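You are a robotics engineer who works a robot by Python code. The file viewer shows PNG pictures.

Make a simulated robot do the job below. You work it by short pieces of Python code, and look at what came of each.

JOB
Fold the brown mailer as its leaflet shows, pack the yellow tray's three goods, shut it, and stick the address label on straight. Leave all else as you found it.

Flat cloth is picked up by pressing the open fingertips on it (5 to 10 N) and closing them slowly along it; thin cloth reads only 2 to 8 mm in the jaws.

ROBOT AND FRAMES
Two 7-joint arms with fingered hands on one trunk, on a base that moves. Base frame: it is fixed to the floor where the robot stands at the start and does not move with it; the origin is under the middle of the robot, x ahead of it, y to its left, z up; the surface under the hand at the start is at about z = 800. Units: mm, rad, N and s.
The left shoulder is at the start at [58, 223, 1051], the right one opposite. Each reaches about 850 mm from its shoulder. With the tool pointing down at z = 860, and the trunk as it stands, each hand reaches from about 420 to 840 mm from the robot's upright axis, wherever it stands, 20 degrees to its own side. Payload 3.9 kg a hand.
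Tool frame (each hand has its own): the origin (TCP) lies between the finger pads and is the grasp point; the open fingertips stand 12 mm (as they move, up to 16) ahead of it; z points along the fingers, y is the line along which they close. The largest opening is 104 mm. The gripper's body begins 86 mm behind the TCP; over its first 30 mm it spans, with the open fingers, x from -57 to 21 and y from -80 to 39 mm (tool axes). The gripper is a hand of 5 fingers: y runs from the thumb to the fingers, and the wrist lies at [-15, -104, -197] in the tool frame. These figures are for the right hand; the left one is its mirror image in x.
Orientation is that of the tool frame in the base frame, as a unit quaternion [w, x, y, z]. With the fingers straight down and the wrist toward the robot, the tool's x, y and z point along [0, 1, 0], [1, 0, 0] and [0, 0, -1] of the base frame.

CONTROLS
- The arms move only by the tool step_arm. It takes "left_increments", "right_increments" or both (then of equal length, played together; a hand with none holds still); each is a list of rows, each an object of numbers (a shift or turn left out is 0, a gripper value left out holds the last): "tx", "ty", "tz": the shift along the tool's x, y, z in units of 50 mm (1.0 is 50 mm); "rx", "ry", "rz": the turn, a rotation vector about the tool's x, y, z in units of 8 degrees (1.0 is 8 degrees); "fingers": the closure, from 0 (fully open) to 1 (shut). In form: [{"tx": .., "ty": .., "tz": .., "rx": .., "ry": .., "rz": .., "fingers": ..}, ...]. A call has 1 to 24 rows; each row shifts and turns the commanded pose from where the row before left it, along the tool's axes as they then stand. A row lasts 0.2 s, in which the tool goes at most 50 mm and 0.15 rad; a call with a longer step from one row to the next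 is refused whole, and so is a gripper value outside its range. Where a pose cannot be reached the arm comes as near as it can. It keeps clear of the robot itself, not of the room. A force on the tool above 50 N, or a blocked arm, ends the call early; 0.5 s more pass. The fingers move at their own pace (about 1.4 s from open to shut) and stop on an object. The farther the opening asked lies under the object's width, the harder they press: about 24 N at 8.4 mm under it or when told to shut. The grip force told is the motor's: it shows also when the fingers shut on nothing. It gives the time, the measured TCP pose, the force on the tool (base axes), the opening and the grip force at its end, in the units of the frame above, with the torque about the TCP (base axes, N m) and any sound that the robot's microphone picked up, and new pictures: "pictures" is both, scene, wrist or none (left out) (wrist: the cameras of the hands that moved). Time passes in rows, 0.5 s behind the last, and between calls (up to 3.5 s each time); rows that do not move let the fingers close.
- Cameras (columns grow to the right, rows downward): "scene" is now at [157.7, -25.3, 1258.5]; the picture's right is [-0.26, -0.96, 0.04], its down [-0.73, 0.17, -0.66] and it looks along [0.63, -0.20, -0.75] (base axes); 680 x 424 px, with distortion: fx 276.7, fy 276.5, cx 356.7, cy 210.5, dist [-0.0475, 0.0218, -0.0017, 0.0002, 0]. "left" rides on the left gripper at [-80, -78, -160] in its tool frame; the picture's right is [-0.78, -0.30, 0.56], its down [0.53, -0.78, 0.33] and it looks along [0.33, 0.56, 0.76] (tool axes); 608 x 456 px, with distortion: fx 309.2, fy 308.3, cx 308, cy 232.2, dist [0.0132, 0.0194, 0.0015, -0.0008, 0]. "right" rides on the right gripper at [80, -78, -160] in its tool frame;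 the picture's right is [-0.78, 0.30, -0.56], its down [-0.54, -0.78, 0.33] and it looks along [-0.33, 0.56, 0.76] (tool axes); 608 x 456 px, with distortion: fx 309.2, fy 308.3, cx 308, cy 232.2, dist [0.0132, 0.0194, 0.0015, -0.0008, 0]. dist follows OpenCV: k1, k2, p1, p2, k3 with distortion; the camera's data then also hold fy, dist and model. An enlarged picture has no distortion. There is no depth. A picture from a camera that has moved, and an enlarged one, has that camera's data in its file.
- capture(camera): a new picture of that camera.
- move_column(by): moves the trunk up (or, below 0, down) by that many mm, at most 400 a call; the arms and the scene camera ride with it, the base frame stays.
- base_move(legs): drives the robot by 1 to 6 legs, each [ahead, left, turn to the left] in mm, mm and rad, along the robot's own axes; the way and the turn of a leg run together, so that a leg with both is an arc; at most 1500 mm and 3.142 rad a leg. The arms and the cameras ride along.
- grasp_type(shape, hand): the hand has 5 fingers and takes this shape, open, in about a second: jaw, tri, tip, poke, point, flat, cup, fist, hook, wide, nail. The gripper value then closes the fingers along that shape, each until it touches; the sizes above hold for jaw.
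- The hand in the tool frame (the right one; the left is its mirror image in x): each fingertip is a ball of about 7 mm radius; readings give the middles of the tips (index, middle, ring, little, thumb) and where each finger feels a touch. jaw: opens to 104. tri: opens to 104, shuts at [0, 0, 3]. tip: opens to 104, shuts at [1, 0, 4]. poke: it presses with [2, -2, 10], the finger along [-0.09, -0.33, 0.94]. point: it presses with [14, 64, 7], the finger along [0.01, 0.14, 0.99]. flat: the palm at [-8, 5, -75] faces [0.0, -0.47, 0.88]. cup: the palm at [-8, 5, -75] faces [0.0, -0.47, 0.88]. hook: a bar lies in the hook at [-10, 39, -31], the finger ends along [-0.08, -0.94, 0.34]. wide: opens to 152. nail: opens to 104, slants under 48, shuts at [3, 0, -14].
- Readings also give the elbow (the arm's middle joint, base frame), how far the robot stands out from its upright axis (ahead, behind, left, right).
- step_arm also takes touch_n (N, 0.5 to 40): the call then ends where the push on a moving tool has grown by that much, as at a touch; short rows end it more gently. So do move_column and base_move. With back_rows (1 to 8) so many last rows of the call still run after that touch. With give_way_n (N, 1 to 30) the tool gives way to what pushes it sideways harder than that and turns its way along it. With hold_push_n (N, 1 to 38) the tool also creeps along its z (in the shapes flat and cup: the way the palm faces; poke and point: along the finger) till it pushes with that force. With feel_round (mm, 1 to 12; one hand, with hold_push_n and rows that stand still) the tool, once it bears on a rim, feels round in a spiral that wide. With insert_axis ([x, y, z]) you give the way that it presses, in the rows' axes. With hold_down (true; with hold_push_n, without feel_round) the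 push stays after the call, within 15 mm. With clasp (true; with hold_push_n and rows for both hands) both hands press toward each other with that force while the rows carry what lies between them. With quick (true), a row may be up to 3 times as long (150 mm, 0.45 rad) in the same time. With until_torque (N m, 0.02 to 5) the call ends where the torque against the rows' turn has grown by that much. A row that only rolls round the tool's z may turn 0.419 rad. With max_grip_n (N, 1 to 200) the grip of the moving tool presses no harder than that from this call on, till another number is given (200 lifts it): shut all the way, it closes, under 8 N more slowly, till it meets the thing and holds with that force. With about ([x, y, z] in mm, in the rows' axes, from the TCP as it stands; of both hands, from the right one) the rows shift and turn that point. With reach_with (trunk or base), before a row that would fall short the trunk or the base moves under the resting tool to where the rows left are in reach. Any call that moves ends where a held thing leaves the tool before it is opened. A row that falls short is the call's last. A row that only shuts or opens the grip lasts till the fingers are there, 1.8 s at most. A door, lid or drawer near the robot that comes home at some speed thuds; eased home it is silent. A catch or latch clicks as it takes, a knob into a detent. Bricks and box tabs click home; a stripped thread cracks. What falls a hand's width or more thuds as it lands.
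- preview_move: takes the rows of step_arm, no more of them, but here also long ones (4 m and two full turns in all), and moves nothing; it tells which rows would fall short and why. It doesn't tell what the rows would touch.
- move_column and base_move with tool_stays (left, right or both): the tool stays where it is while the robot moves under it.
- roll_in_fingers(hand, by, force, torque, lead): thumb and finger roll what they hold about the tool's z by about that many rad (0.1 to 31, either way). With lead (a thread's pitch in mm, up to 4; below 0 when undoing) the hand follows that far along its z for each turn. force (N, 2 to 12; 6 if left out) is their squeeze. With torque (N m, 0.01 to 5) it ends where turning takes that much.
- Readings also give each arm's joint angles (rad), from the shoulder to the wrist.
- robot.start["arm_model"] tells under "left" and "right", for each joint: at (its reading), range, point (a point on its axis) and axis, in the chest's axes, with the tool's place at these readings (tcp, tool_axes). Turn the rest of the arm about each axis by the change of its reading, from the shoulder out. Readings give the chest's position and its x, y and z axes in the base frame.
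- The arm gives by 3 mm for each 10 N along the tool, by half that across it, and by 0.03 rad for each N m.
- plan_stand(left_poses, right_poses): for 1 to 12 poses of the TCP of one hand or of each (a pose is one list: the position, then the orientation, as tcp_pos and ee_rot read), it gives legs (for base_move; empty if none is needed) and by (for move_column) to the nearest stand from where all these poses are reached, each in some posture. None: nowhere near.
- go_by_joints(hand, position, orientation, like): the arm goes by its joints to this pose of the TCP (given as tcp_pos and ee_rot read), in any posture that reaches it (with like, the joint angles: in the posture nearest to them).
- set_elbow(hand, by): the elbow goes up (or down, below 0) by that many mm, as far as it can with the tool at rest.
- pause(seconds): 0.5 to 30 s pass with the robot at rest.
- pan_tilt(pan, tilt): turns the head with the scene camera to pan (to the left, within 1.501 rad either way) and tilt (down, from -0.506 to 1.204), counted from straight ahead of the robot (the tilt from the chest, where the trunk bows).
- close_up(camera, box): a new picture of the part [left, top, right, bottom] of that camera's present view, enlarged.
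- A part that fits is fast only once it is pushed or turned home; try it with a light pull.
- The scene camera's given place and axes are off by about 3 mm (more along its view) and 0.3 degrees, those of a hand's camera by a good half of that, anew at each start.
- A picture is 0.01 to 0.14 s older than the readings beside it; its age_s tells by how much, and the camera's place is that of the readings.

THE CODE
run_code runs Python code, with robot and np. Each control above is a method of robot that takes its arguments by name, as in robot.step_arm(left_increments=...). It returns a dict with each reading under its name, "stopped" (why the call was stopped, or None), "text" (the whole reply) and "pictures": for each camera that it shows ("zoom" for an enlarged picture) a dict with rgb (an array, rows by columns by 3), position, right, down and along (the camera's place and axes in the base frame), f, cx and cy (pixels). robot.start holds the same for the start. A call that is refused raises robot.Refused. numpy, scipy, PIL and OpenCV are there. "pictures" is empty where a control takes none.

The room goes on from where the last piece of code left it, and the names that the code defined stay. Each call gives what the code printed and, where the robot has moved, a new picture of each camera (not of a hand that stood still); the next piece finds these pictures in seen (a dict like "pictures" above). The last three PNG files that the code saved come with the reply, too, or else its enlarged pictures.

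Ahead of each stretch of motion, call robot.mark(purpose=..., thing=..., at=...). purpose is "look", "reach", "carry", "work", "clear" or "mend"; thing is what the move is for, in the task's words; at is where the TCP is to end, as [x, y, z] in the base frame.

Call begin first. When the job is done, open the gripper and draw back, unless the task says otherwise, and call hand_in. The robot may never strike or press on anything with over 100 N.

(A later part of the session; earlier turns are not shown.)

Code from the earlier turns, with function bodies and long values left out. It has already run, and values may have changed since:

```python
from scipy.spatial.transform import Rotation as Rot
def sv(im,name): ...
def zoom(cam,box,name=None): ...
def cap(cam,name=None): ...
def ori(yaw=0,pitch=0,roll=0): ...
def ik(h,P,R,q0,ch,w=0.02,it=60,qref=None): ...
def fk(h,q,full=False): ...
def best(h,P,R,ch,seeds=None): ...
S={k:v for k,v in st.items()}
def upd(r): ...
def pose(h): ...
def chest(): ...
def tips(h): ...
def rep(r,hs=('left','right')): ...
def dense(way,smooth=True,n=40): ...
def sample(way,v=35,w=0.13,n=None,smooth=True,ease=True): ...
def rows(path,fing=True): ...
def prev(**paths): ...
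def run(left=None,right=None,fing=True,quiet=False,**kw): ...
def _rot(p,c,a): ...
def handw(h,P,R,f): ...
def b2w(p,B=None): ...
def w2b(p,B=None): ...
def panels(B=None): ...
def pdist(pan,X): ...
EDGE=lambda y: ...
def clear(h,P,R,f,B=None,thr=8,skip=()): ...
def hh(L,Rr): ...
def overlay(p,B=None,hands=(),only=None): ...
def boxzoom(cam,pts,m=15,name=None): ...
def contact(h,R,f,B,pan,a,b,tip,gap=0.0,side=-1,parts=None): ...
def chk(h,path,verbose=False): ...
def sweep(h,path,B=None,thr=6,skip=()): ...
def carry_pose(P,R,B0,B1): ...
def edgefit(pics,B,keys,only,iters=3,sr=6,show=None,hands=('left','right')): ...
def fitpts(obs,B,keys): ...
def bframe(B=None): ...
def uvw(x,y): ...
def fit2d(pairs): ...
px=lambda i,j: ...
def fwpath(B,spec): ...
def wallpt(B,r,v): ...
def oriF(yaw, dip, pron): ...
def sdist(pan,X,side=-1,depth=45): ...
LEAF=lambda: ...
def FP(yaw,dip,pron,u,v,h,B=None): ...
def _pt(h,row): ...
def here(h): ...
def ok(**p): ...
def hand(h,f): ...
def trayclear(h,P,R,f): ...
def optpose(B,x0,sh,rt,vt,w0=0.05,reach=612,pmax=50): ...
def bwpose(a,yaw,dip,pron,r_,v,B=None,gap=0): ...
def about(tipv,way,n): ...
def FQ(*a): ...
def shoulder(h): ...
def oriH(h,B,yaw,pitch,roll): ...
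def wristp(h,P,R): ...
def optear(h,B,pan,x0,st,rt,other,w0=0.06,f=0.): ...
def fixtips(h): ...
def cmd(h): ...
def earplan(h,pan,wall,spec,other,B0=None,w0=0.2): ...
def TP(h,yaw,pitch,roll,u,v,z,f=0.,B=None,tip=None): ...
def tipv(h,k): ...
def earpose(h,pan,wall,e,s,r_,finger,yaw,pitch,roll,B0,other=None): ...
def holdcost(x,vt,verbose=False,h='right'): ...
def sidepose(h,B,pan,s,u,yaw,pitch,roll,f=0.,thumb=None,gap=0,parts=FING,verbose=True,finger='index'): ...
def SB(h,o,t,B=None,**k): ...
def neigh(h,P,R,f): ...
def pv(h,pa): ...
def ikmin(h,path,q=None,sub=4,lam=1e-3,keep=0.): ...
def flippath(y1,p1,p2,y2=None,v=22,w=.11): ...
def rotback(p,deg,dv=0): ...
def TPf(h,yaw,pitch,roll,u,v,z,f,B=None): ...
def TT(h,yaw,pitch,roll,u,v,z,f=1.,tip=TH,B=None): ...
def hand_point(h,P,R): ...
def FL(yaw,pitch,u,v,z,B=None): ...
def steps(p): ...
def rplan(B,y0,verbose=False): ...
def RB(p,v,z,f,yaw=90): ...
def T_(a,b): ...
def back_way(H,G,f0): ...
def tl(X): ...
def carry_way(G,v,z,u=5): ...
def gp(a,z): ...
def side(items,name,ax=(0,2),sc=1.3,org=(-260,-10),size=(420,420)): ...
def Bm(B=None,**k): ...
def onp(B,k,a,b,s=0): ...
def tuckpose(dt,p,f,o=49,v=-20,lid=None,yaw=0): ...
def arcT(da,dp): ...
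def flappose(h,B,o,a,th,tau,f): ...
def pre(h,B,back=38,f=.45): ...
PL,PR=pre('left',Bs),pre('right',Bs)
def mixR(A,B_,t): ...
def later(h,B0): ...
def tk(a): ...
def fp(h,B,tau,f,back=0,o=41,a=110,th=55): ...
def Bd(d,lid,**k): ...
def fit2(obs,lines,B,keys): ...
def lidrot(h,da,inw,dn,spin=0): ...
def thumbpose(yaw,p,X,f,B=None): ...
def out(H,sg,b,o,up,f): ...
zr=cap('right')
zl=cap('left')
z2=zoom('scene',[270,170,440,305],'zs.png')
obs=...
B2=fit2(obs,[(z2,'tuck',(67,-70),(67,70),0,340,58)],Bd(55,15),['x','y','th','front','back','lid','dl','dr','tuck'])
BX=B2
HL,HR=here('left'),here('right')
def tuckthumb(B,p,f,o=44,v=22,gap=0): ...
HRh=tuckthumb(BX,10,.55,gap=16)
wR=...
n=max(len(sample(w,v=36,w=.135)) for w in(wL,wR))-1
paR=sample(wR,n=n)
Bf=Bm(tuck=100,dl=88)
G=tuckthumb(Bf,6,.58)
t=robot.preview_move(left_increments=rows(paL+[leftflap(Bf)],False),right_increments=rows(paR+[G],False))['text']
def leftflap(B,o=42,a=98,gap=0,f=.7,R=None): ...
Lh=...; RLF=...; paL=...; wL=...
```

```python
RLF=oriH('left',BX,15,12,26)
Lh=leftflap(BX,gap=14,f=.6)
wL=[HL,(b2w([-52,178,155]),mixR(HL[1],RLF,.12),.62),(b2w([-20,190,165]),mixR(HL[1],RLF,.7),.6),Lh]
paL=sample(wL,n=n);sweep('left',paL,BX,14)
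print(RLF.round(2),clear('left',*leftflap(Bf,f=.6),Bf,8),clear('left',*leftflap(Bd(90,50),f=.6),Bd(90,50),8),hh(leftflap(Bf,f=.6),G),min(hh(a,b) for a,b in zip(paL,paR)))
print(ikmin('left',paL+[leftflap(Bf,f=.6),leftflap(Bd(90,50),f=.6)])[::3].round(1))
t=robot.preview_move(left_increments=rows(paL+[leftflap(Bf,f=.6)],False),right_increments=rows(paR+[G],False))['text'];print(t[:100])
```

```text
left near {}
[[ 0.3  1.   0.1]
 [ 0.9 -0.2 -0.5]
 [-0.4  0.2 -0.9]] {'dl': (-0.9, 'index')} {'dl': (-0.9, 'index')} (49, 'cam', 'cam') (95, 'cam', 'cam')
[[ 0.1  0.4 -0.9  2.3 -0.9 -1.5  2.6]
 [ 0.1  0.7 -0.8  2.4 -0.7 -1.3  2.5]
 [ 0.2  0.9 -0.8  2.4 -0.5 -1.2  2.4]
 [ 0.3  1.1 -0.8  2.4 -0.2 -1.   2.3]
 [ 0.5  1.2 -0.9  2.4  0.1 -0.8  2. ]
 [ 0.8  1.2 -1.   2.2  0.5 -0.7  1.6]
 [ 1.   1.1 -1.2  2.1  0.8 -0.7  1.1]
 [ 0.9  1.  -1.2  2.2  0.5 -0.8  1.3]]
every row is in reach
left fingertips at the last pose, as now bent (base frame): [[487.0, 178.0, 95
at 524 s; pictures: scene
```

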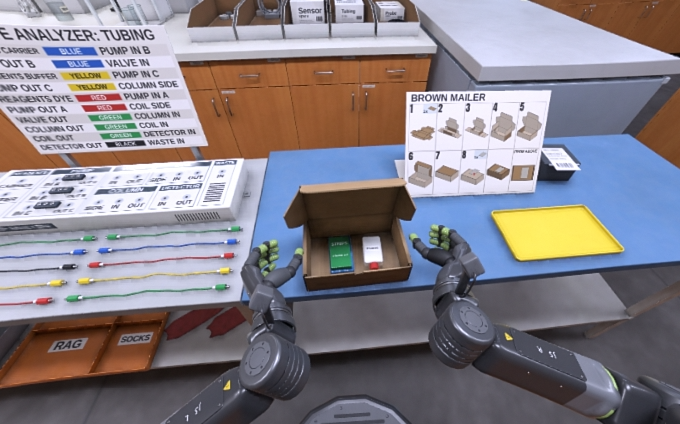

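```python
VT=2
HRh=tuckthumb(BX,10,.55,gap=16,v=VT)
wR=[HR,(b2w([-50,-180,160]),mixR(HR[1],HRh[1],.08),.6),(b2w([-5,-205,220]),mixR(HR[1],HRh[1],.42),.55),(b2w([35,-152,285]),mixR(HR[1],HRh[1],.8),.55),(b2w([50,-65,292]),mixR(HR[1],HRh[1],.97),.55),HRh]
paR=sample(wR,n=n);sweep('right',paR,BX,14)
for l in(21.3,30,38,46,54,60):
    B=Bm(lid=l,tuck=100,dl=90,dr=90);print(l,hh(leftflap(B,f=.6),tuckthumb(B,6+l-21.3,.6,v=VT)),clear('left',*leftflap(B,f=.6),B,8))
if ok(left=paL,right=paR):
    robot.mark(purpose='mend',thing="mailer's lid and left dust flap",at=HRh[0].round().tolist())
    r=run(left=paL,right=paR)
    zr=cap('right');zl=cap('left');z2=zoom('scene',[270,170,440,305])
    sv(overlay(z2,BX,only=['lid','tuck','dl','dr','front','sl','sr','back']),'ov.png');sv(np.hstack([overlay(zl,BX,only=['lid','tuck','dl','dr']),overlay(zr,BX,only=['lid','tuck','dl','dr'])]),'zr.png')
```

```text
right near {}
21.3 (61, 'cam', 'cam') {'dl': (-0.9, 'index')}
30 (43, 'cam', 'cam') {'dl': (-0.9, 'index')}
38 (34, 'cam', 'cam') {'dl': (-0.9, 'index')}
46 (36, 'cam', 'cam') {'dl': (-0.9, 'index')}
54 (48, 'cam', 'cam') {'dl': (-0.9, 'index')}
60 (61, 'cam', 'cam') {'dl': (-0.9, 'index')}
t 528.8 stopped: None
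left [481.9 224.7 956.5] F [0.4, 0.3, -0.4] M [-0.01, 0.01, 0.0] w 40.4 q [1.01, 1.08, -1.16, 2.09, 0.89, -0.71, 1.04]
right [ 528.6   65.  1070.2] F [0.3, 0.1, 0.0] M [0.01, 0.0, 0.03] w 44.6 q [1.41, 0.34, -1.15, 1.84, 0.67, -1.69, 1.16]
  | left joints allow a turn about the tool's z of: [0.349, -2.269]
  | right joints allow a turn about the tool's z of: [2.269, -3.491]
at 529 s; pictures: scene, right, left, ov.png, zr.png
```

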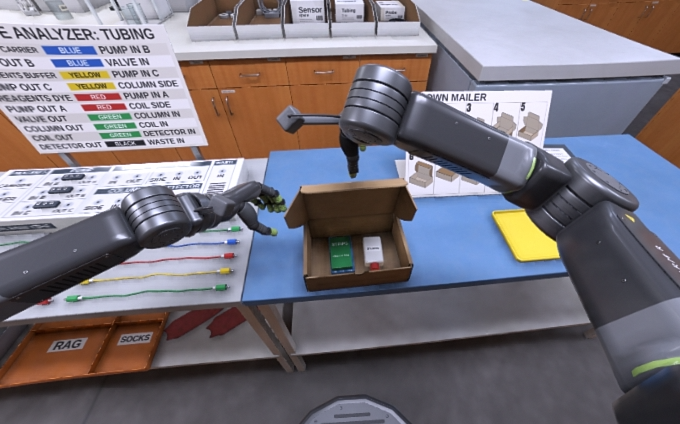

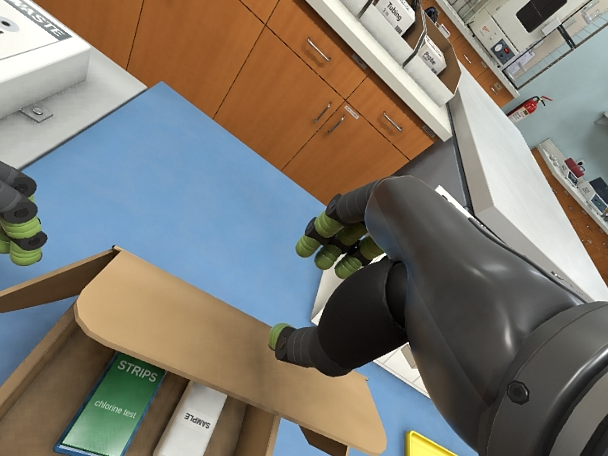

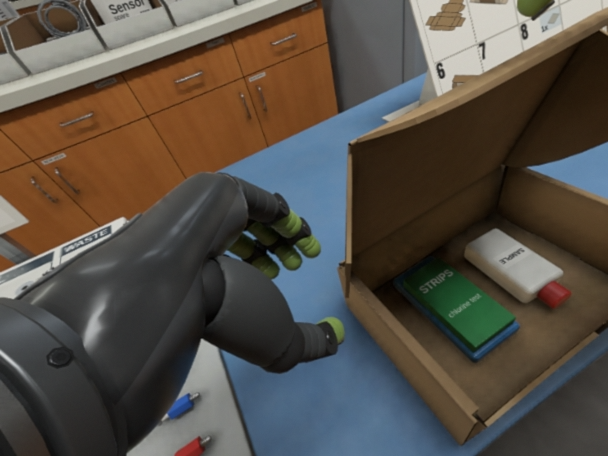

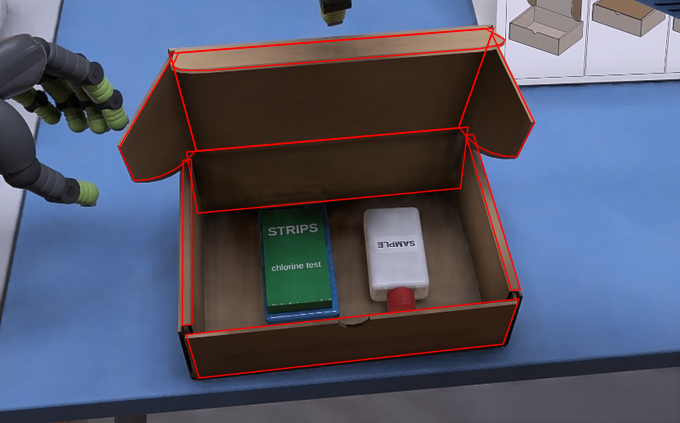

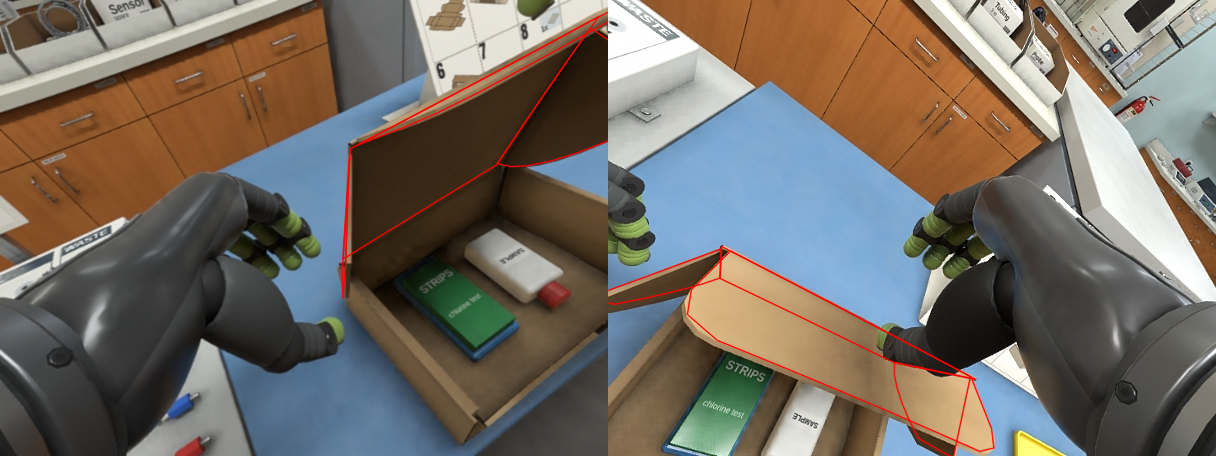

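```python
BX['tuck']=44
def fingtuck(B,p,f,o=13,v=VT+6,gap=0,ax=0):
    R=ori(B['th'],p,0);X=onp(B,'tuck',o,v,-8.3-gap)-panels(B)['lid'][1]*ax
    return (X-R@(tipv('right','index')-[0,52*f,0]),R,f)
HR,HL=here('right'),here('left')
a1=fingtuck(BX,8,.1,gap=42);a2=fingtuck(BX,8,.1,gap=14);a3=fingtuck(BX,8,.1,gap=0);a4=fingtuck(BX,8,.1,ax=3.5)
paR=sample([HR,(HR[0]*.5+a1[0]*.5+[0,0,9],a1[1],.25),(a2[0]+[-3,0,22],a2[1],.1),(a3[0]+panels(BX)['lid'][1]*7,a3[1],.1)],v=16,w=.1)+[(a3[0]+panels(BX)['lid'][1]*2,a3[1],.1),a4]
print(len(paR),[w2b(p[0]).round().tolist() for p in paR]);sweep('right',paR[:-2],BX,10);print(clear('right',*a3,BX,15),min(hh(HL,p) for p in paR))
side([(BX,[('right',p)]) for p in (paR[2],paR[4],a3)],'side.png',sc=1.,size=(400,480),org=(-200,-10));print(ok(right=paR))
```

```text
11 [[48.0, 2.0, 270.0], [43.0, 2.0, 272.0], [32.0, 2.0, 275.0], [20.0, 2.0, 275.0], [5.0, 2.0, 272.0], [-8.0, 2.0, 267.0], [-18.0, 2.0, 256.0], [-21.0, 2.0, 241.0], [-21.0, 2.0, 234.0], [-20.0, 2.0, 229.0], [-18.0, 2.0, 224.0]]
right near {'tuck': (4.4, 'middle', 8)}
{'lid': (5.7, 'middle'), 'tuck': (-0.5, 'middle')} (81, 'cam', 'cam')
True
at 529 s; pictures: scene, side.png
```

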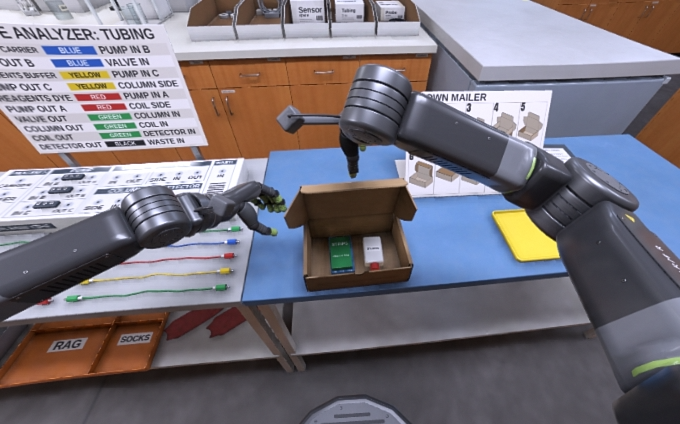

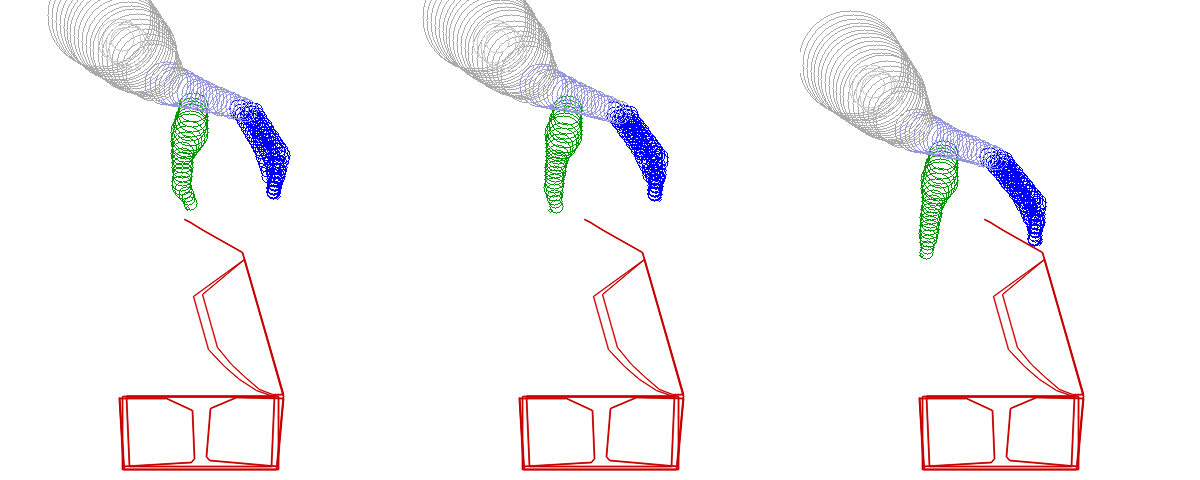

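```python
robot.mark(purpose='work',thing="mailer's lid and left dust flap",at=a4[0].round().tolist())
r=run(right=paR)
Fz=r['right_contact_force'][2]
if 0.8<Fz<14:
    paL=[HL]+[leftflap(Bm(dl=d),o=46,a=98,f=.6,gap=g) for d,g in[(53,5),(57,0),(65,-.5),(73,-1),(81,-1.5),(88,-2)]]
    r=run(left=paL)
zr=cap('right');zl=cap('left');z2=zoom('scene',[270,170,440,305])
B=Bm(dl=88);sv(overlay(z2,B,only=['lid','tuck','dl','dr','front','sl','sr','back']),'ov.png');sv(np.hstack([overlay(zl,B,only=['lid','tuck','dl','dr']),overlay(zr,B,only=['lid','tuck','dl','dr'])]),'zr.png')
```

```text
t 531.3 stopped: None
left [481.7 224.7 956.5] F [-0.4, -0.6, 0.0] M [-0.02, 0.0, -0.01] w 40.4 q [1.01, 1.08, -1.16, 2.08, 0.89, -0.71, 1.04]
right [ 461.1   60.5 1024.9] F [0.2, 0.1, 3.5] M [0.0, -0.19, -0.05] w 92.1 q [1.31, 0.39, -1.2, 2.08, 0.63, -1.8, 1.31]
  | right_touch: [[5.9, 50.2, 8.8], [-11.1, 51.3, 8.3], -, -, -]
  | right joints allow a turn about the tool's z of: [2.094, -4.189]
t 532.9 stopped: None
left [459.8 188.2 951. ] F [0.1, 1.5, -0.1] M [-0.01, -0.01, 0.03] w 40.6 q [0.96, 1.0, -1.14, 2.17, 0.72, -0.81, 1.19]
right [ 461.9   61.8 1024.8] F [0.8, -0.4, 1.7] M [0.01, -0.09, -0.07] w 92.1 q [1.31, 0.39, -1.21, 2.08, 0.63, -1.8, 1.31]
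  | left_touch: [[-8.7, 29.7, 12.2], -, -, -, -]
  | right_touch: [[6.1, 50.5, 9.0], [-10.8, 50.3, 8.8], -, -, -]
  | left joints allow a turn about the tool's z of: [0.349, -2.094]
at 533 s; pictures: scene, right, left, ov.png, zr.png
```

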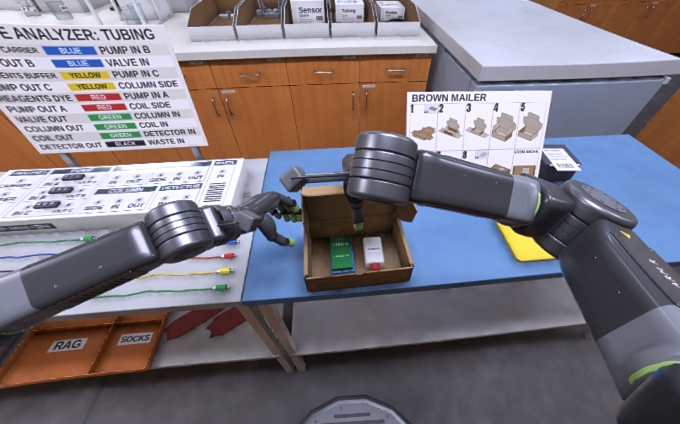

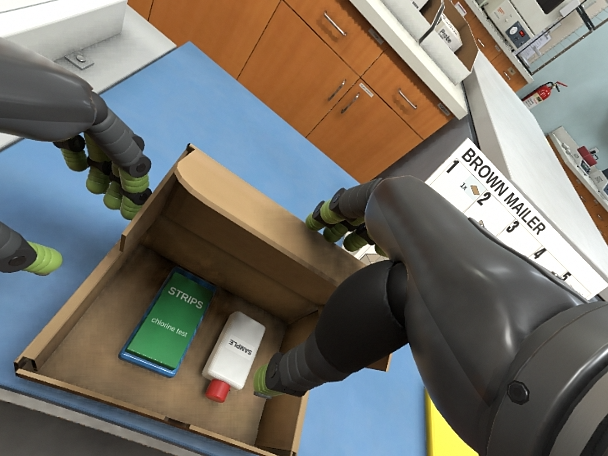

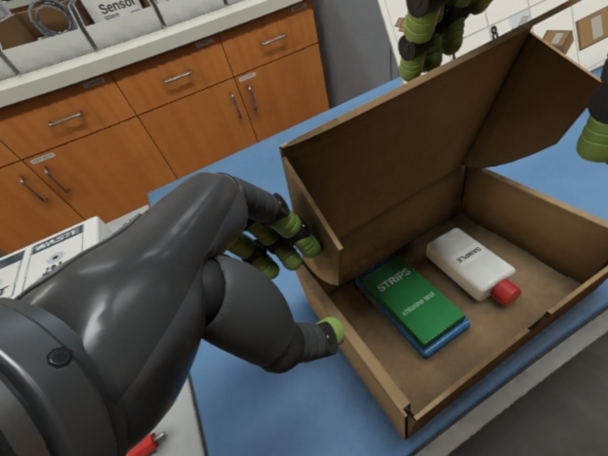

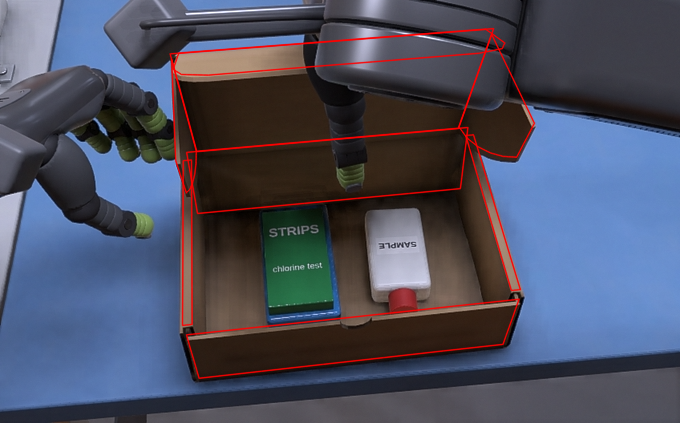

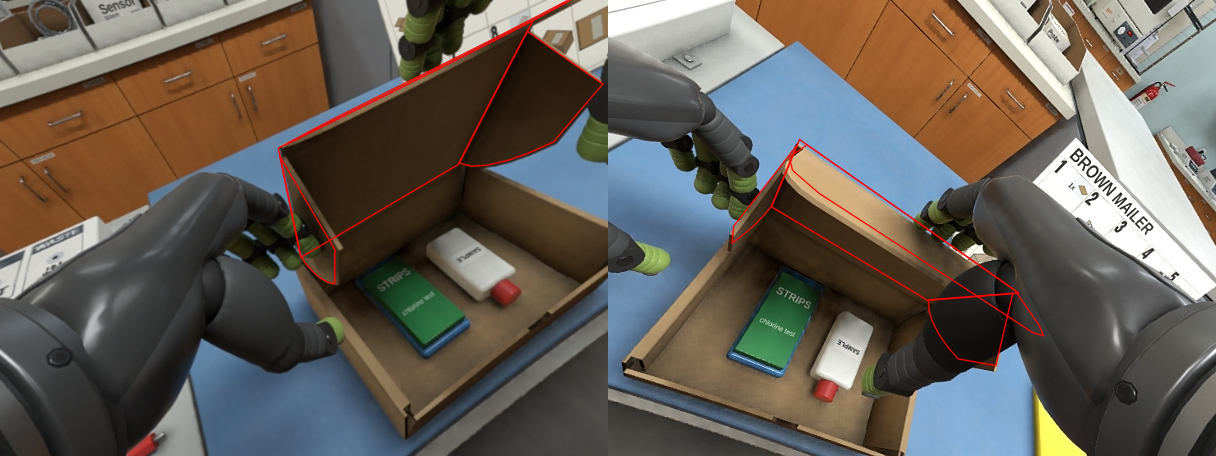

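```python
ls=[23,26,29,32,35,38,41]
paR=[here('right')]+[fingtuck(Bm(lid=l,tuck=46),8+(l-21)*.08,.1,ax=3.) for l in ls]
paL=[here('left')]+[leftflap(Bm(lid=l,dl=87),o=45,a=100,f=.6,gap=-1.5) for l in ls]
print(min(hh(a,b) for a,b in zip(paL,paR)))
robot.mark(purpose='work',thing="mailer's lid",at=paR[-1][0].round().tolist())
if ok(left=paL,right=paR): r=run(left=paL,right=paR,touch_n=7)
zr=cap('right');zl=cap('left');z2=zoom('scene',[270,170,440,305])
B=Bm(lid=41,dl=88,dr=86,tuck=47);sv(overlay(z2,B,only=['lid','tuck','dl','dr','front','sl','sr','back']),'ov.png');sv(np.hstack([overlay(zl,B,only=['lid','tuck','dl','dr']),overlay(zr,B,only=['lid','tuck','dl','dr'])]),'zr.png')
```

```text
(54, 'cam', 'cam')
t 535.2 stopped: stopped in row 6 (right hand): the force on the tool changed by as much as was asked; the commanded pose now lies on the row's line, as far along as the tool got
left [443.1 187.2 936.9] F [0.4, 0.3, 0.7] M [0.01, 0.02, 0.04] w 40.6 q [0.92, 1.02, -1.17, 2.21, 0.64, -0.79, 1.25]
right [ 433.4   57.2 1015.1] F [1.3, -1.2, 5.9] M [0.04, -0.27, -0.05] w 91.4 q [1.27, 0.4, -1.23, 2.2, 0.57, -1.86, 1.38]
  | left_touch: [[-9.5, 28.3, 11.1], -, -, -, -]
  | right_touch: [[6.3, 49.6, 9.1], [-11.5, 51.3, 9.5], -, -, -]
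  | left joints allow a turn about the tool's z of: [0.349, -2.094]
  | right joints allow a turn about the tool's z of: [1.396, -4.363]
  | stopped in row 6 (right hand): the force on the tool changed by as much as was asked; the commanded pose now lies on the row's line, as far along as the tool got
at 535 s; pictures: scene, right, left, ov.png, zr.png
```

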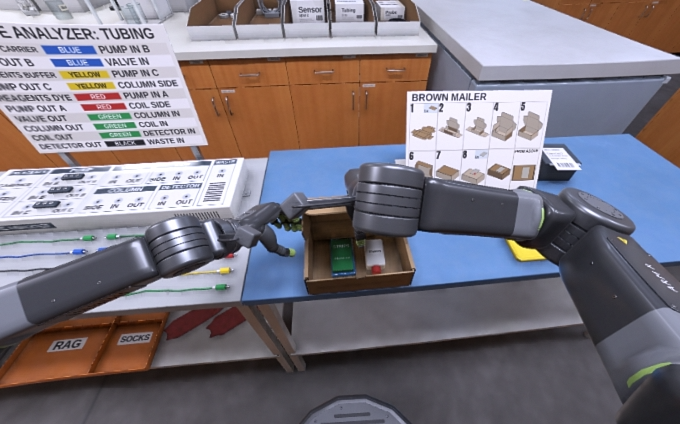

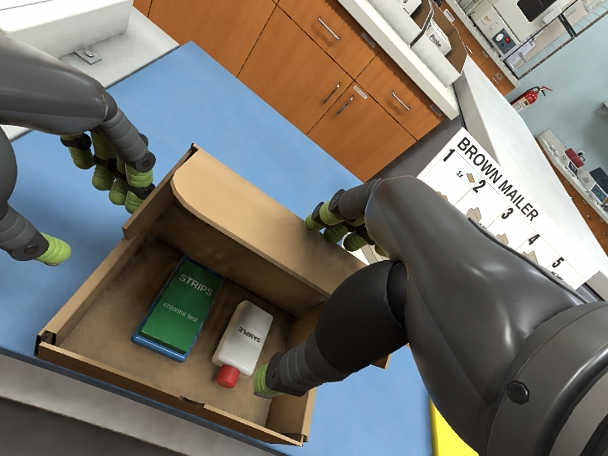

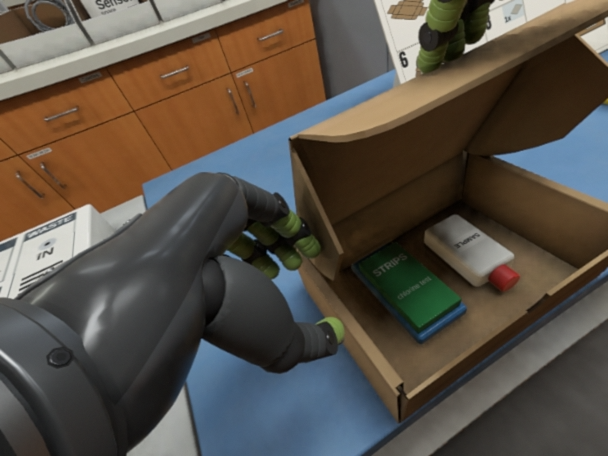

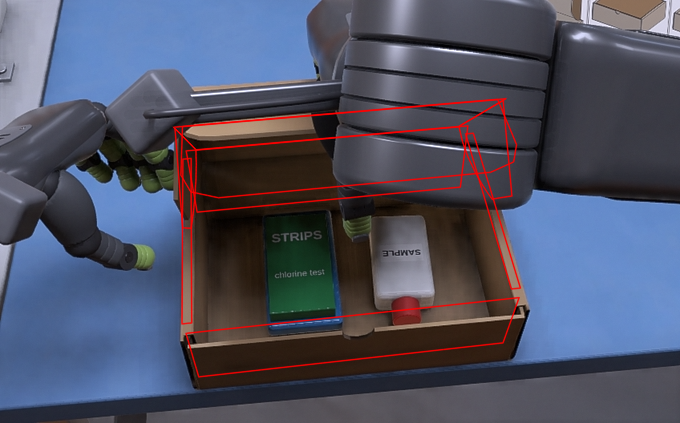

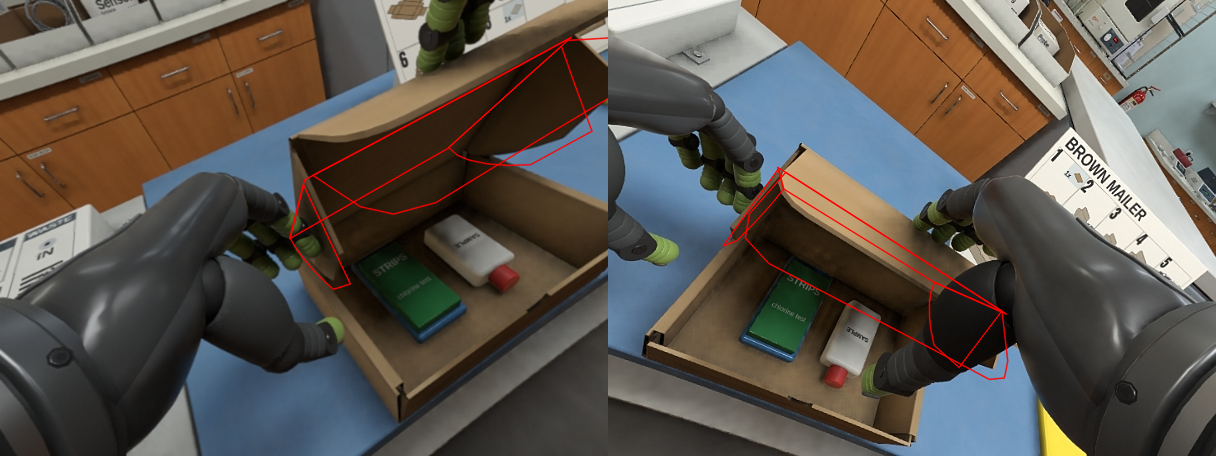

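```python
def straddle(B,d=90,ot=38,at=108,of=14,vf=-72,zp=(.35,.6,-.72),gap=0,tg=0):
    B9=Bm(B,dr=90);T=onp(B9,'dr',ot,at,-8.3);F=onp(B9,'tuck',of,vf,-8.3)
    y=F-T;L=np.linalg.norm(y);y/=L;z=bframe(B)[1]@np.array(zp,float);z-=y*(z@y);z/=np.linalg.norm(z);R=np.stack([np.cross(y,z),y,z],1)
    R=R@Rot.from_rotvec([0,0,np.arcsin(6/L)]).as_matrix()
    f=1-(np.sqrt(L*L-36)-15)/104
    return (F-R@(tipv('right','index')-[0,52*f,0]),R,f)
for vf in(-65,-78):
  for zp in[(.35,.6,-.72),(0,.7,-.7),(.7,.5,-.5)]:
    for l in(21.3,45,62):
        B=Bm(lid=l,dl=90,dr=90,tuck=46);s=straddle(B,vf=vf,zp=zp);X,rr,nm=handw('right',*s)
        print(vf,zp,l,round(s[2],2),clear('right',*s,B,6),ik('right',s[0],s[1],S['right_joint angles'],chest())[0].round(1),hh(leftflap(B,f=.6),s)[0])
B=Bm(dl=90,dr=90);s=straddle(B,vf=-70);B6=Bm(lid=62,dl=90,dr=90);s6=straddle(B6,vf=-70)
side([(B,[('right',s)]),(B6,[('right',s6)])],'side.png',sc=1.1,size=(440,420),org=(-240,-10))
side([(B,[('right',s)]),(B6,[('right',s6)])],'top.png',ax=(1,2),sc=1.1,size=(500,420),org=(-360,-10))
```

```text
-65 (0.35, 0.6, -0.72) 21.3 0.34 {'tuck': (0.3, 'index'), 'dr': (1.0, 'thumb')} [ 1.3  1.  -1.6  1.7  0.3  0.5  1. ] 179
-65 (0.35, 0.6, -0.72) 45 0.34 {'lid': (5.2, 'middle'), 'tuck': (0.3, 'index'), 'dr': (1.1, 'thumb')} [ 1.1  1.  -1.4  1.6  0.1  0.9  0.9] 181
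-65 (0.35, 0.6, -0.72) 62 0.34 {'lid': (3.1, 'middle'), 'tuck': (0.3, 'index'), 'dr': (1.1, 'thumb')} [ 1.1  0.9 -1.5  1.5 -0.1  1.1  0.8] 181
-65 (0, 0.7, -0.7) 21.3 0.34 {'lid': (4.7, 'middle'), 'tuck': (0.3, 'index'), 'dr': (1.1, 'thumb')} [ 1.4  0.8 -1.7  1.3  0.1  1.   1.4] 180
-65 (0, 0.7, -0.7) 45 0.34 {'lid': (2.0, 'middle'), 'tuck': (0.3, 'index'), 'dr': (1.1, 'thumb')} [ 1.3  0.8 -1.6  1.3 -0.   1.2  1.2] 178
-65 (0, 0.7, -0.7) 62 0.34 {'lid': (-0.2, 'middle'), 'tuck': (-0.2, 'middle'), 'dr': (1.0, 'thumb')} [ 1.3  0.8 -1.6  1.2 -0.1  1.3  1. ] 175
-65 (0.7, 0.5, -0.5) 21.3 0.34 {'tuck': (0.3, 'index'), 'dr': (0.7, 'thumb')} [ 0.6  1.  -0.8  2.  -0.5  0.1  1.3] 180
-65 (0.7, 0.5, -0.5) 45 0.34 {'tuck': (0.3, 'index'), 'dr': (0.9, 'thumb')} [ 0.1  0.6 -0.2  1.8 -0.9  0.8  1.2] 180
-65 (0.7, 0.5, -0.5) 62 0.34 {'tuck': (0.3, 'index'), 'dr': (1.0, 'thumb')} [ 0.2  0.6 -0.2  1.7 -0.8  1.1  0.9] 181
-78 (0.35, 0.6, -0.72) 21.3 0.41 {'tuck': (0.2, 'index'), 'dr': (1.0, 'thumb')} [ 1.   1.  -1.3  1.7  0.2  0.5  1. ] 192
-78 (0.35, 0.6, -0.72) 45 0.41 {'lid': (4.8, 'middle'), 'tuck': (0.2, 'index'), 'dr': (1.1, 'thumb')} [ 0.8  0.9 -1.1  1.5 -0.1  1.   1. ] 193
-78 (0.35, 0.6, -0.72) 62 0.41 {'lid': (3.0, 'middle'), 'tuck': (0.2, 'index'), 'dr': (1.1, 'thumb')} [ 0.9  0.9 -1.3  1.3 -0.1  1.3  0.8] 193
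-78 (0, 0.7, -0.7) 21.3 0.41 {'lid': (4.3, 'middle'), 'tuck': (0.2, 'index'), 'dr': (1.1, 'thumb')} [ 1.3  0.9 -1.6  1.3  0.2  1.   1.3] 192
-78 (0, 0.7, -0.7) 45 0.41 {'lid': (2.0, 'middle'), 'tuck': (0.2, 'index'), 'dr': (1.1, 'thumb')} [ 1.2  0.8 -1.6  1.2  0.1  1.4  1.1] 190
-78 (0, 0.7, -0.7) 62 0.41 {'lid': (0.1, 'middle'), 'tuck': (0.1, 'middle'), 'dr': (1.1, 'thumb')} [ 1.2  0.7 -1.6  1.1 -0.1  1.5  0.9] 187
-78 (0.7, 0.5, -0.5) 21.3 0.41 {'tuck': (0.2, 'index'), 'dr': (0.8, 'thumb')} [ 0.4  0.8 -0.5  1.9 -0.8  0.2  1.5] 192
-78 (0.7, 0.5, -0.5) 45 0.41 {'tuck': (0.2, 'index'), 'dr': (0.9, 'thumb')} [ 0.1  0.4 -0.1  1.7 -0.9  0.9  1.2] 193
-78 (0.7, 0.5, -0.5) 62 0.41 {'tuck': (0.2, 'index'), 'dr': (1.0, 'thumb')} [ 0.2  0.5 -0.2  1.5 -0.7  1.2  0.9] 193
at 535 s; pictures: side.png, top.png
```

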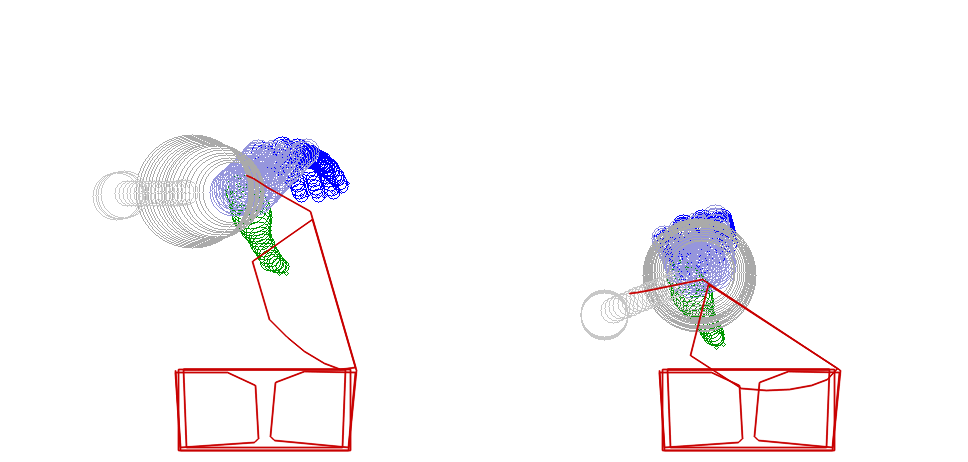

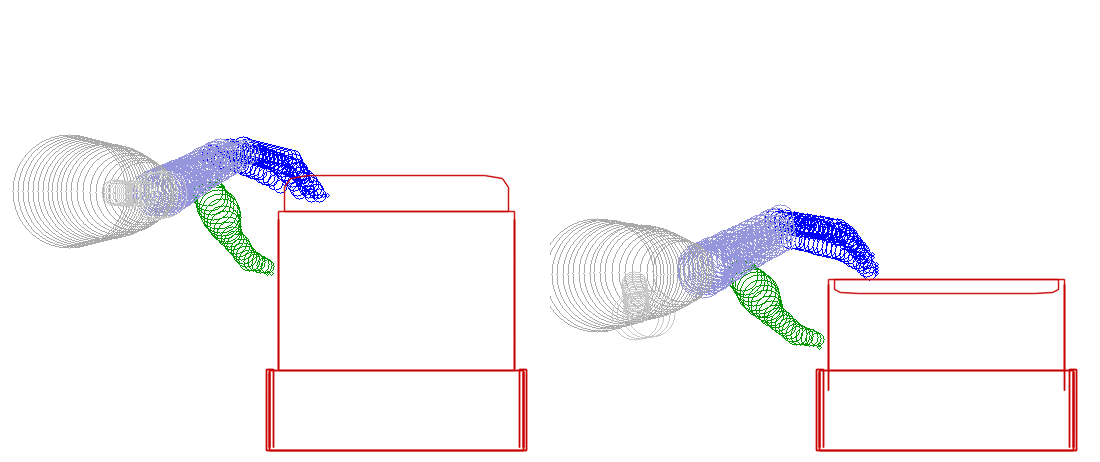

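```python
HR,HL=here('right'),here('left')
B=Bm(dl=90,dr=90,lid=22,tuck=45);s=straddle(B,vf=-72,zp=(.45,.58,-.68));nT=-panels(B)['tuck'][3];Vb=bframe(BX)[1][:,1]
Sh=(s[0]-Vb*48+nT*12,s[1],s[2])
back=[HR]+[fingtuck(Bm(lid=l,tuck=46),8.5,.1,ax=a) for l,a in[(30,2),(26,1),(22,0)]]
e=back[-1]
wR=[e,(e[0]+[8,0,16],e[1],.1),(b2w([0,-45,262]),mixR(e[1],s[1],.15),.2),(b2w([18,-135,245]),mixR(e[1],s[1],.6),.32),(Sh[0]-Vb*14+[0,0,8],mixR(e[1],s[1],.95),s[2]),Sh]
paR=back[:-1]+sample(wR,v=30,w=.125);n=len(paR)-1
Le=leftflap(Bm(lid=22,dl=68),o=45,a=100,f=.6)
paL=[HL,leftflap(Bm(lid=30,dl=85),o=45,a=100,f=.6),leftflap(Bm(lid=26,dl=78),o=45,a=100,f=.6)]+[Le]*(n-2)
print(n);sweep('right',paR[5:],Bm(dr=48,lid=22),10);print(min(hh(a,b) for a,b in zip(paL,paR)))
print(ikmin('right',paR)[::3].round(1))
t=robot.preview_move(left_increments=rows(paL,False)[:24],right_increments=rows(paR,False)[:24])['text'];print(t[:300])
```

```text
16
right near {}
(55, 'cam', 'cam')
[[ 1.3  0.4 -1.2  2.2  0.6 -1.8  1.4]
 [ 1.3  0.4 -1.2  2.1  0.6 -1.8  1.3]
 [ 1.3  0.6 -1.1  2.2  0.7 -1.6  1.1]
 [ 1.1  1.  -1.   2.2  0.7 -0.9  0.8]
 [ 1.2  1.2 -1.3  2.   1.3 -0.1  0.1]
 [ 0.5  0.9 -0.5  1.7  2.4 -0.6 -1.4]]
every row is in reach
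left fingertips at the last pose, as now bent (base frame): [[488.0, 193.0, 958.0], [492.0, 207.0, 951.0], [497.0, 224.0, 947.0], [501.0, 241.0, 952.0], [435.0, 209.0, 945.0]]
right fingertips at the last pose, as now bent (base frame): [[529.0, -49.0, 1053.0], [544.0, -58.0, 1
at 535 s; pictures: scene
```

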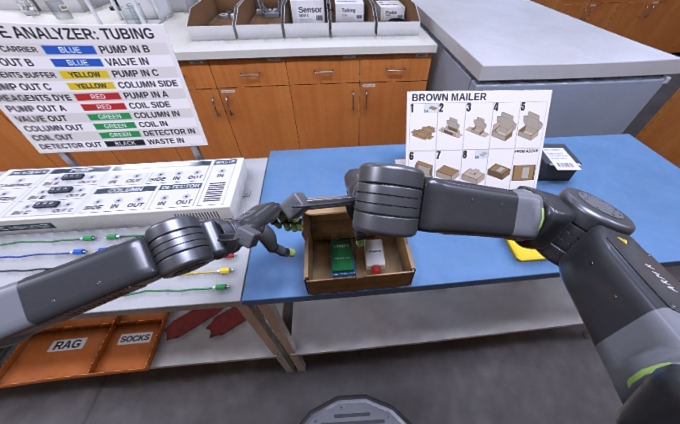

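```python
ZP=(.45,.58,-.68)
fut=[straddle(Bm(lid=l,tuck=46),vf=-72,zp=ZP) for l in(22,35,48,62)]
t=robot.preview_move(right_increments=rows(paR+fut,False)[:24])['text'];print(t[:300])
print(ikmin('right',paR+fut)[-6:].round(1))
ZP2=(.35,.45,-.82)
for zp in[(.3,.5,-.82),(.5,.45,-.74)]:
    s_=straddle(Bm(lid=22,tuck=46),vf=-55,at=122,ot=34,zp=zp);print(s_[1].round(2),s_[2],clear('right',*s_,B,6),ikmin('right',sample([HR,s_],n=14))[-1].round(1))
```

```text
every row is in reach
right fingertips at the last pose, as now bent (base frame): [[423.0, -8.0, 972.0], [439.0, -9.0, 979.0], [452.0, -13.0, 990.0], [461.0, -29.0, 1003.0], [466.0, -65.0, 890.0]]
[[ 0.5  0.9 -0.5  1.7  2.4 -0.6 -1.4]
 [ 0.5  0.9 -0.5  1.7  2.4 -0.7 -1.4]
 [ 0.5  0.8 -0.6  1.8  2.3 -0.5 -1.4]
 [ 0.4  0.7 -0.4  1.7  2.4 -0.8 -1.7]
 [ 0.4  0.7 -0.4  1.6  2.5 -1.  -1.9]
 [ 0.4  0.7 -0.4  1.5  2.4 -1.3 -2. ]]
[[-0.9  0.2  0.3]
 [ 0.3  0.7  0.6]
 [-0.1  0.6 -0.8]] 0.37189658502941125 {'tuck': (0.1, 'index'), 'dr': (0.9, 'thumb')} [ 1.   0.9 -1.1  1.7  2.3 -0.6 -1.2]
[[-0.9  0.2  0.5]
 [ 0.5  0.7  0.5]
 [-0.2  0.7 -0.7]] 0.37189658502941125 {'tuck': (0.1, 'index'), 'dr': (0.8, 'thumb')} [ 1.8  1.  -2.1  1.9  0.9  0.3  0.4]
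at 535 s; pictures: scene
```

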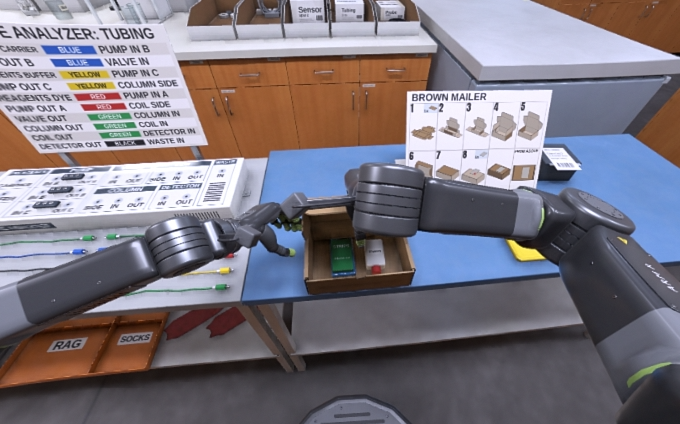

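```python
SK=dict(vf=-55,at=116,ot=37,zp=(.3,.5,-.82))
s=straddle(Bm(lid=22,tuck=45),**SK);Sh=(s[0]-Vb*48+nT*12,s[1],s[2])
wR=[e,(e[0]+[8,0,16],e[1],.1),(b2w([0,-45,262]),mixR(e[1],s[1],.15),.2),(b2w([16,-125,245]),mixR(e[1],s[1],.62),.3),(Sh[0]-Vb*10+[0,0,8],mixR(e[1],s[1],.95),s[2]),Sh]
paR=back[:-1]+sample(wR,v=28,w=.11);n=len(paR)-1
paL=[HL,leftflap(Bm(lid=30,dl=85),o=45,a=100,f=.6),leftflap(Bm(lid=26,dl=78),o=45,a=100,f=.6)]+[Le]*(n-2)
print(n);sweep('right',paR[5:],Bm(dr=48,lid=22),10)
if ok(left=paL,right=paR):
    robot.mark(purpose='mend',thing="mailer's right dust flap",at=Sh[0].round().tolist())
    r=run(left=paL,right=paR)
    zr=cap('right');zl=cap('left');z2=zoom('scene',[270,170,440,305],'zs.png')
```

```text
17
right near {}
t 539.8 stopped: None
left [461.2 204.9 952. ] F [0.5, 1.0, 0.1] M [-0.01, 0.0, -0.03] w 41.0 q [0.99, 1.06, -1.16, 2.16, 0.78, -0.76, 1.15]
right [ 521.2  -73.9 1016.6] F [-0.5, -0.2, -0.1] M [-0.01, -0.01, 0.0] w 72.2 q [0.81, 0.93, -0.74, 1.64, 2.27, -0.79, -1.21]
  | left joints allow a turn about the tool's z of: [0.349, -2.094]
  | right joints allow a turn about the tool's z of: [0.524, -2.443]
at 540 s; pictures: scene, right, left, zs.png
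```

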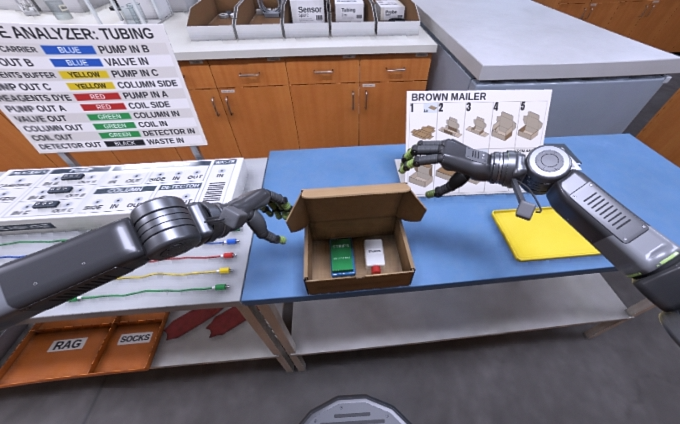

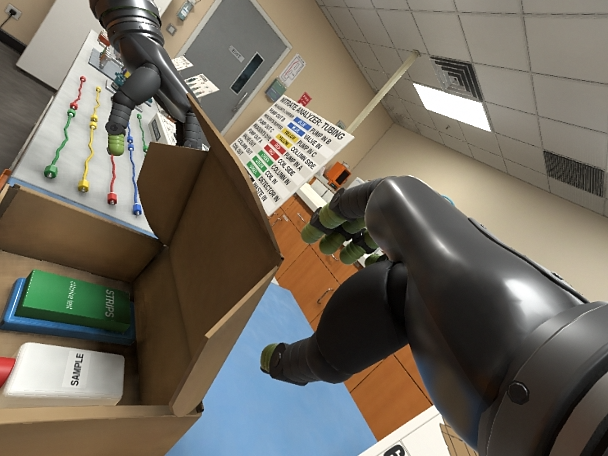

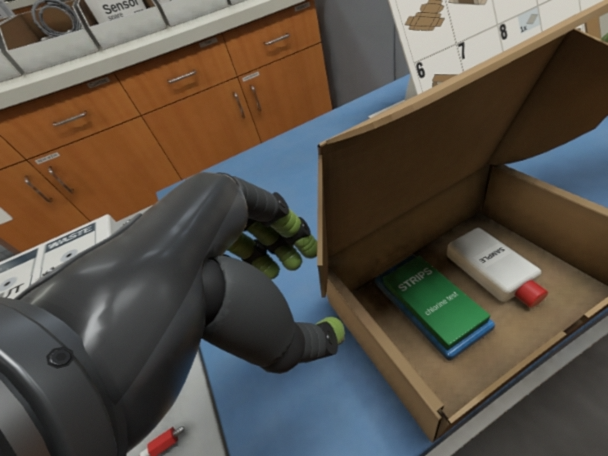

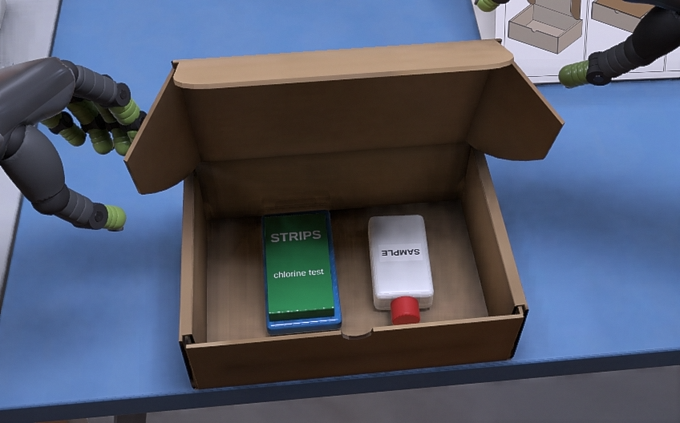

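```python
obs=[(z2,'front',72.5,-115.5,0,186,345),(z2,'front',72.5,115.5,0,526,315),(z2,'front',0,-117,-1.3,196,389),(z2,'front',0,117,-1.3,511,359),
(z2,'lid',150,107.5,0,174,62),(z2,'lid',150,-107.5,0,499,40),(z2,'dl',63,-121,0,125,160),(z2,'dl',63,-66,0,139,192),(z2,'dr',63,121,0,564,123),(z2,'dr',63,66,0,543,157),
(zr,'dr',63,121,0,208,336),(zr,'dr',63,66,0,172,405),(zr,'lid',150,-107.5,0,280,262),(zr,'dl',63,-121,0,147,144),(zr,'dl',63,-66,0,139,174),(zl,'lid',150,107.5,0,320,144),(zl,'dl',63,-121,0,320,263),(zl,'dl',63,-66,0,323,295)]
B2=fit2(obs,[(z2,'tuck',(67,-70),(67,70),0,340,76)],Bm(dl=62,dr=53,lid=22),['x','y','th','front','back','lid','dl','dr','tuck'])
sv(overlay(z2,B2,only=['lid','tuck','dl','dr','front','sl','sr','back']),'ov.png');sv(np.hstack([overlay(zl,B2,only=['lid','tuck','dl','dr']),overlay(zr,B2,only=['lid','tuck','dl','dr','sr'])]),'zr.png')
z3=zoom('right',[140,360,240,450],'z3.png')
```

```text
{'x': 469.5, 'y': 56.1, 'th': 3.2, 'front': 85.8, 'back': 89.1, 'lid': 15.9, 'dl': 56.5, 'dr': 52.4, 'tuck': 44.7} res [ 0.3  0.9 -0.7 -0.7  1.1  0.5 -0.6 -0.3 -1.1  0.4  2.4 -0.3 -0.2  0.4  0.7  1.8  0.6 -0.3  1.5  0.9  0.2 -0.8 -0.4 -0.7  2.7 -3.   5.9 -4.4 -1.3  8.9 -0.7
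  1.8 -0.4  2.2  0.2  3.2 -0. ]
at 540 s; pictures: ov.png, zr.png, z3.png
```

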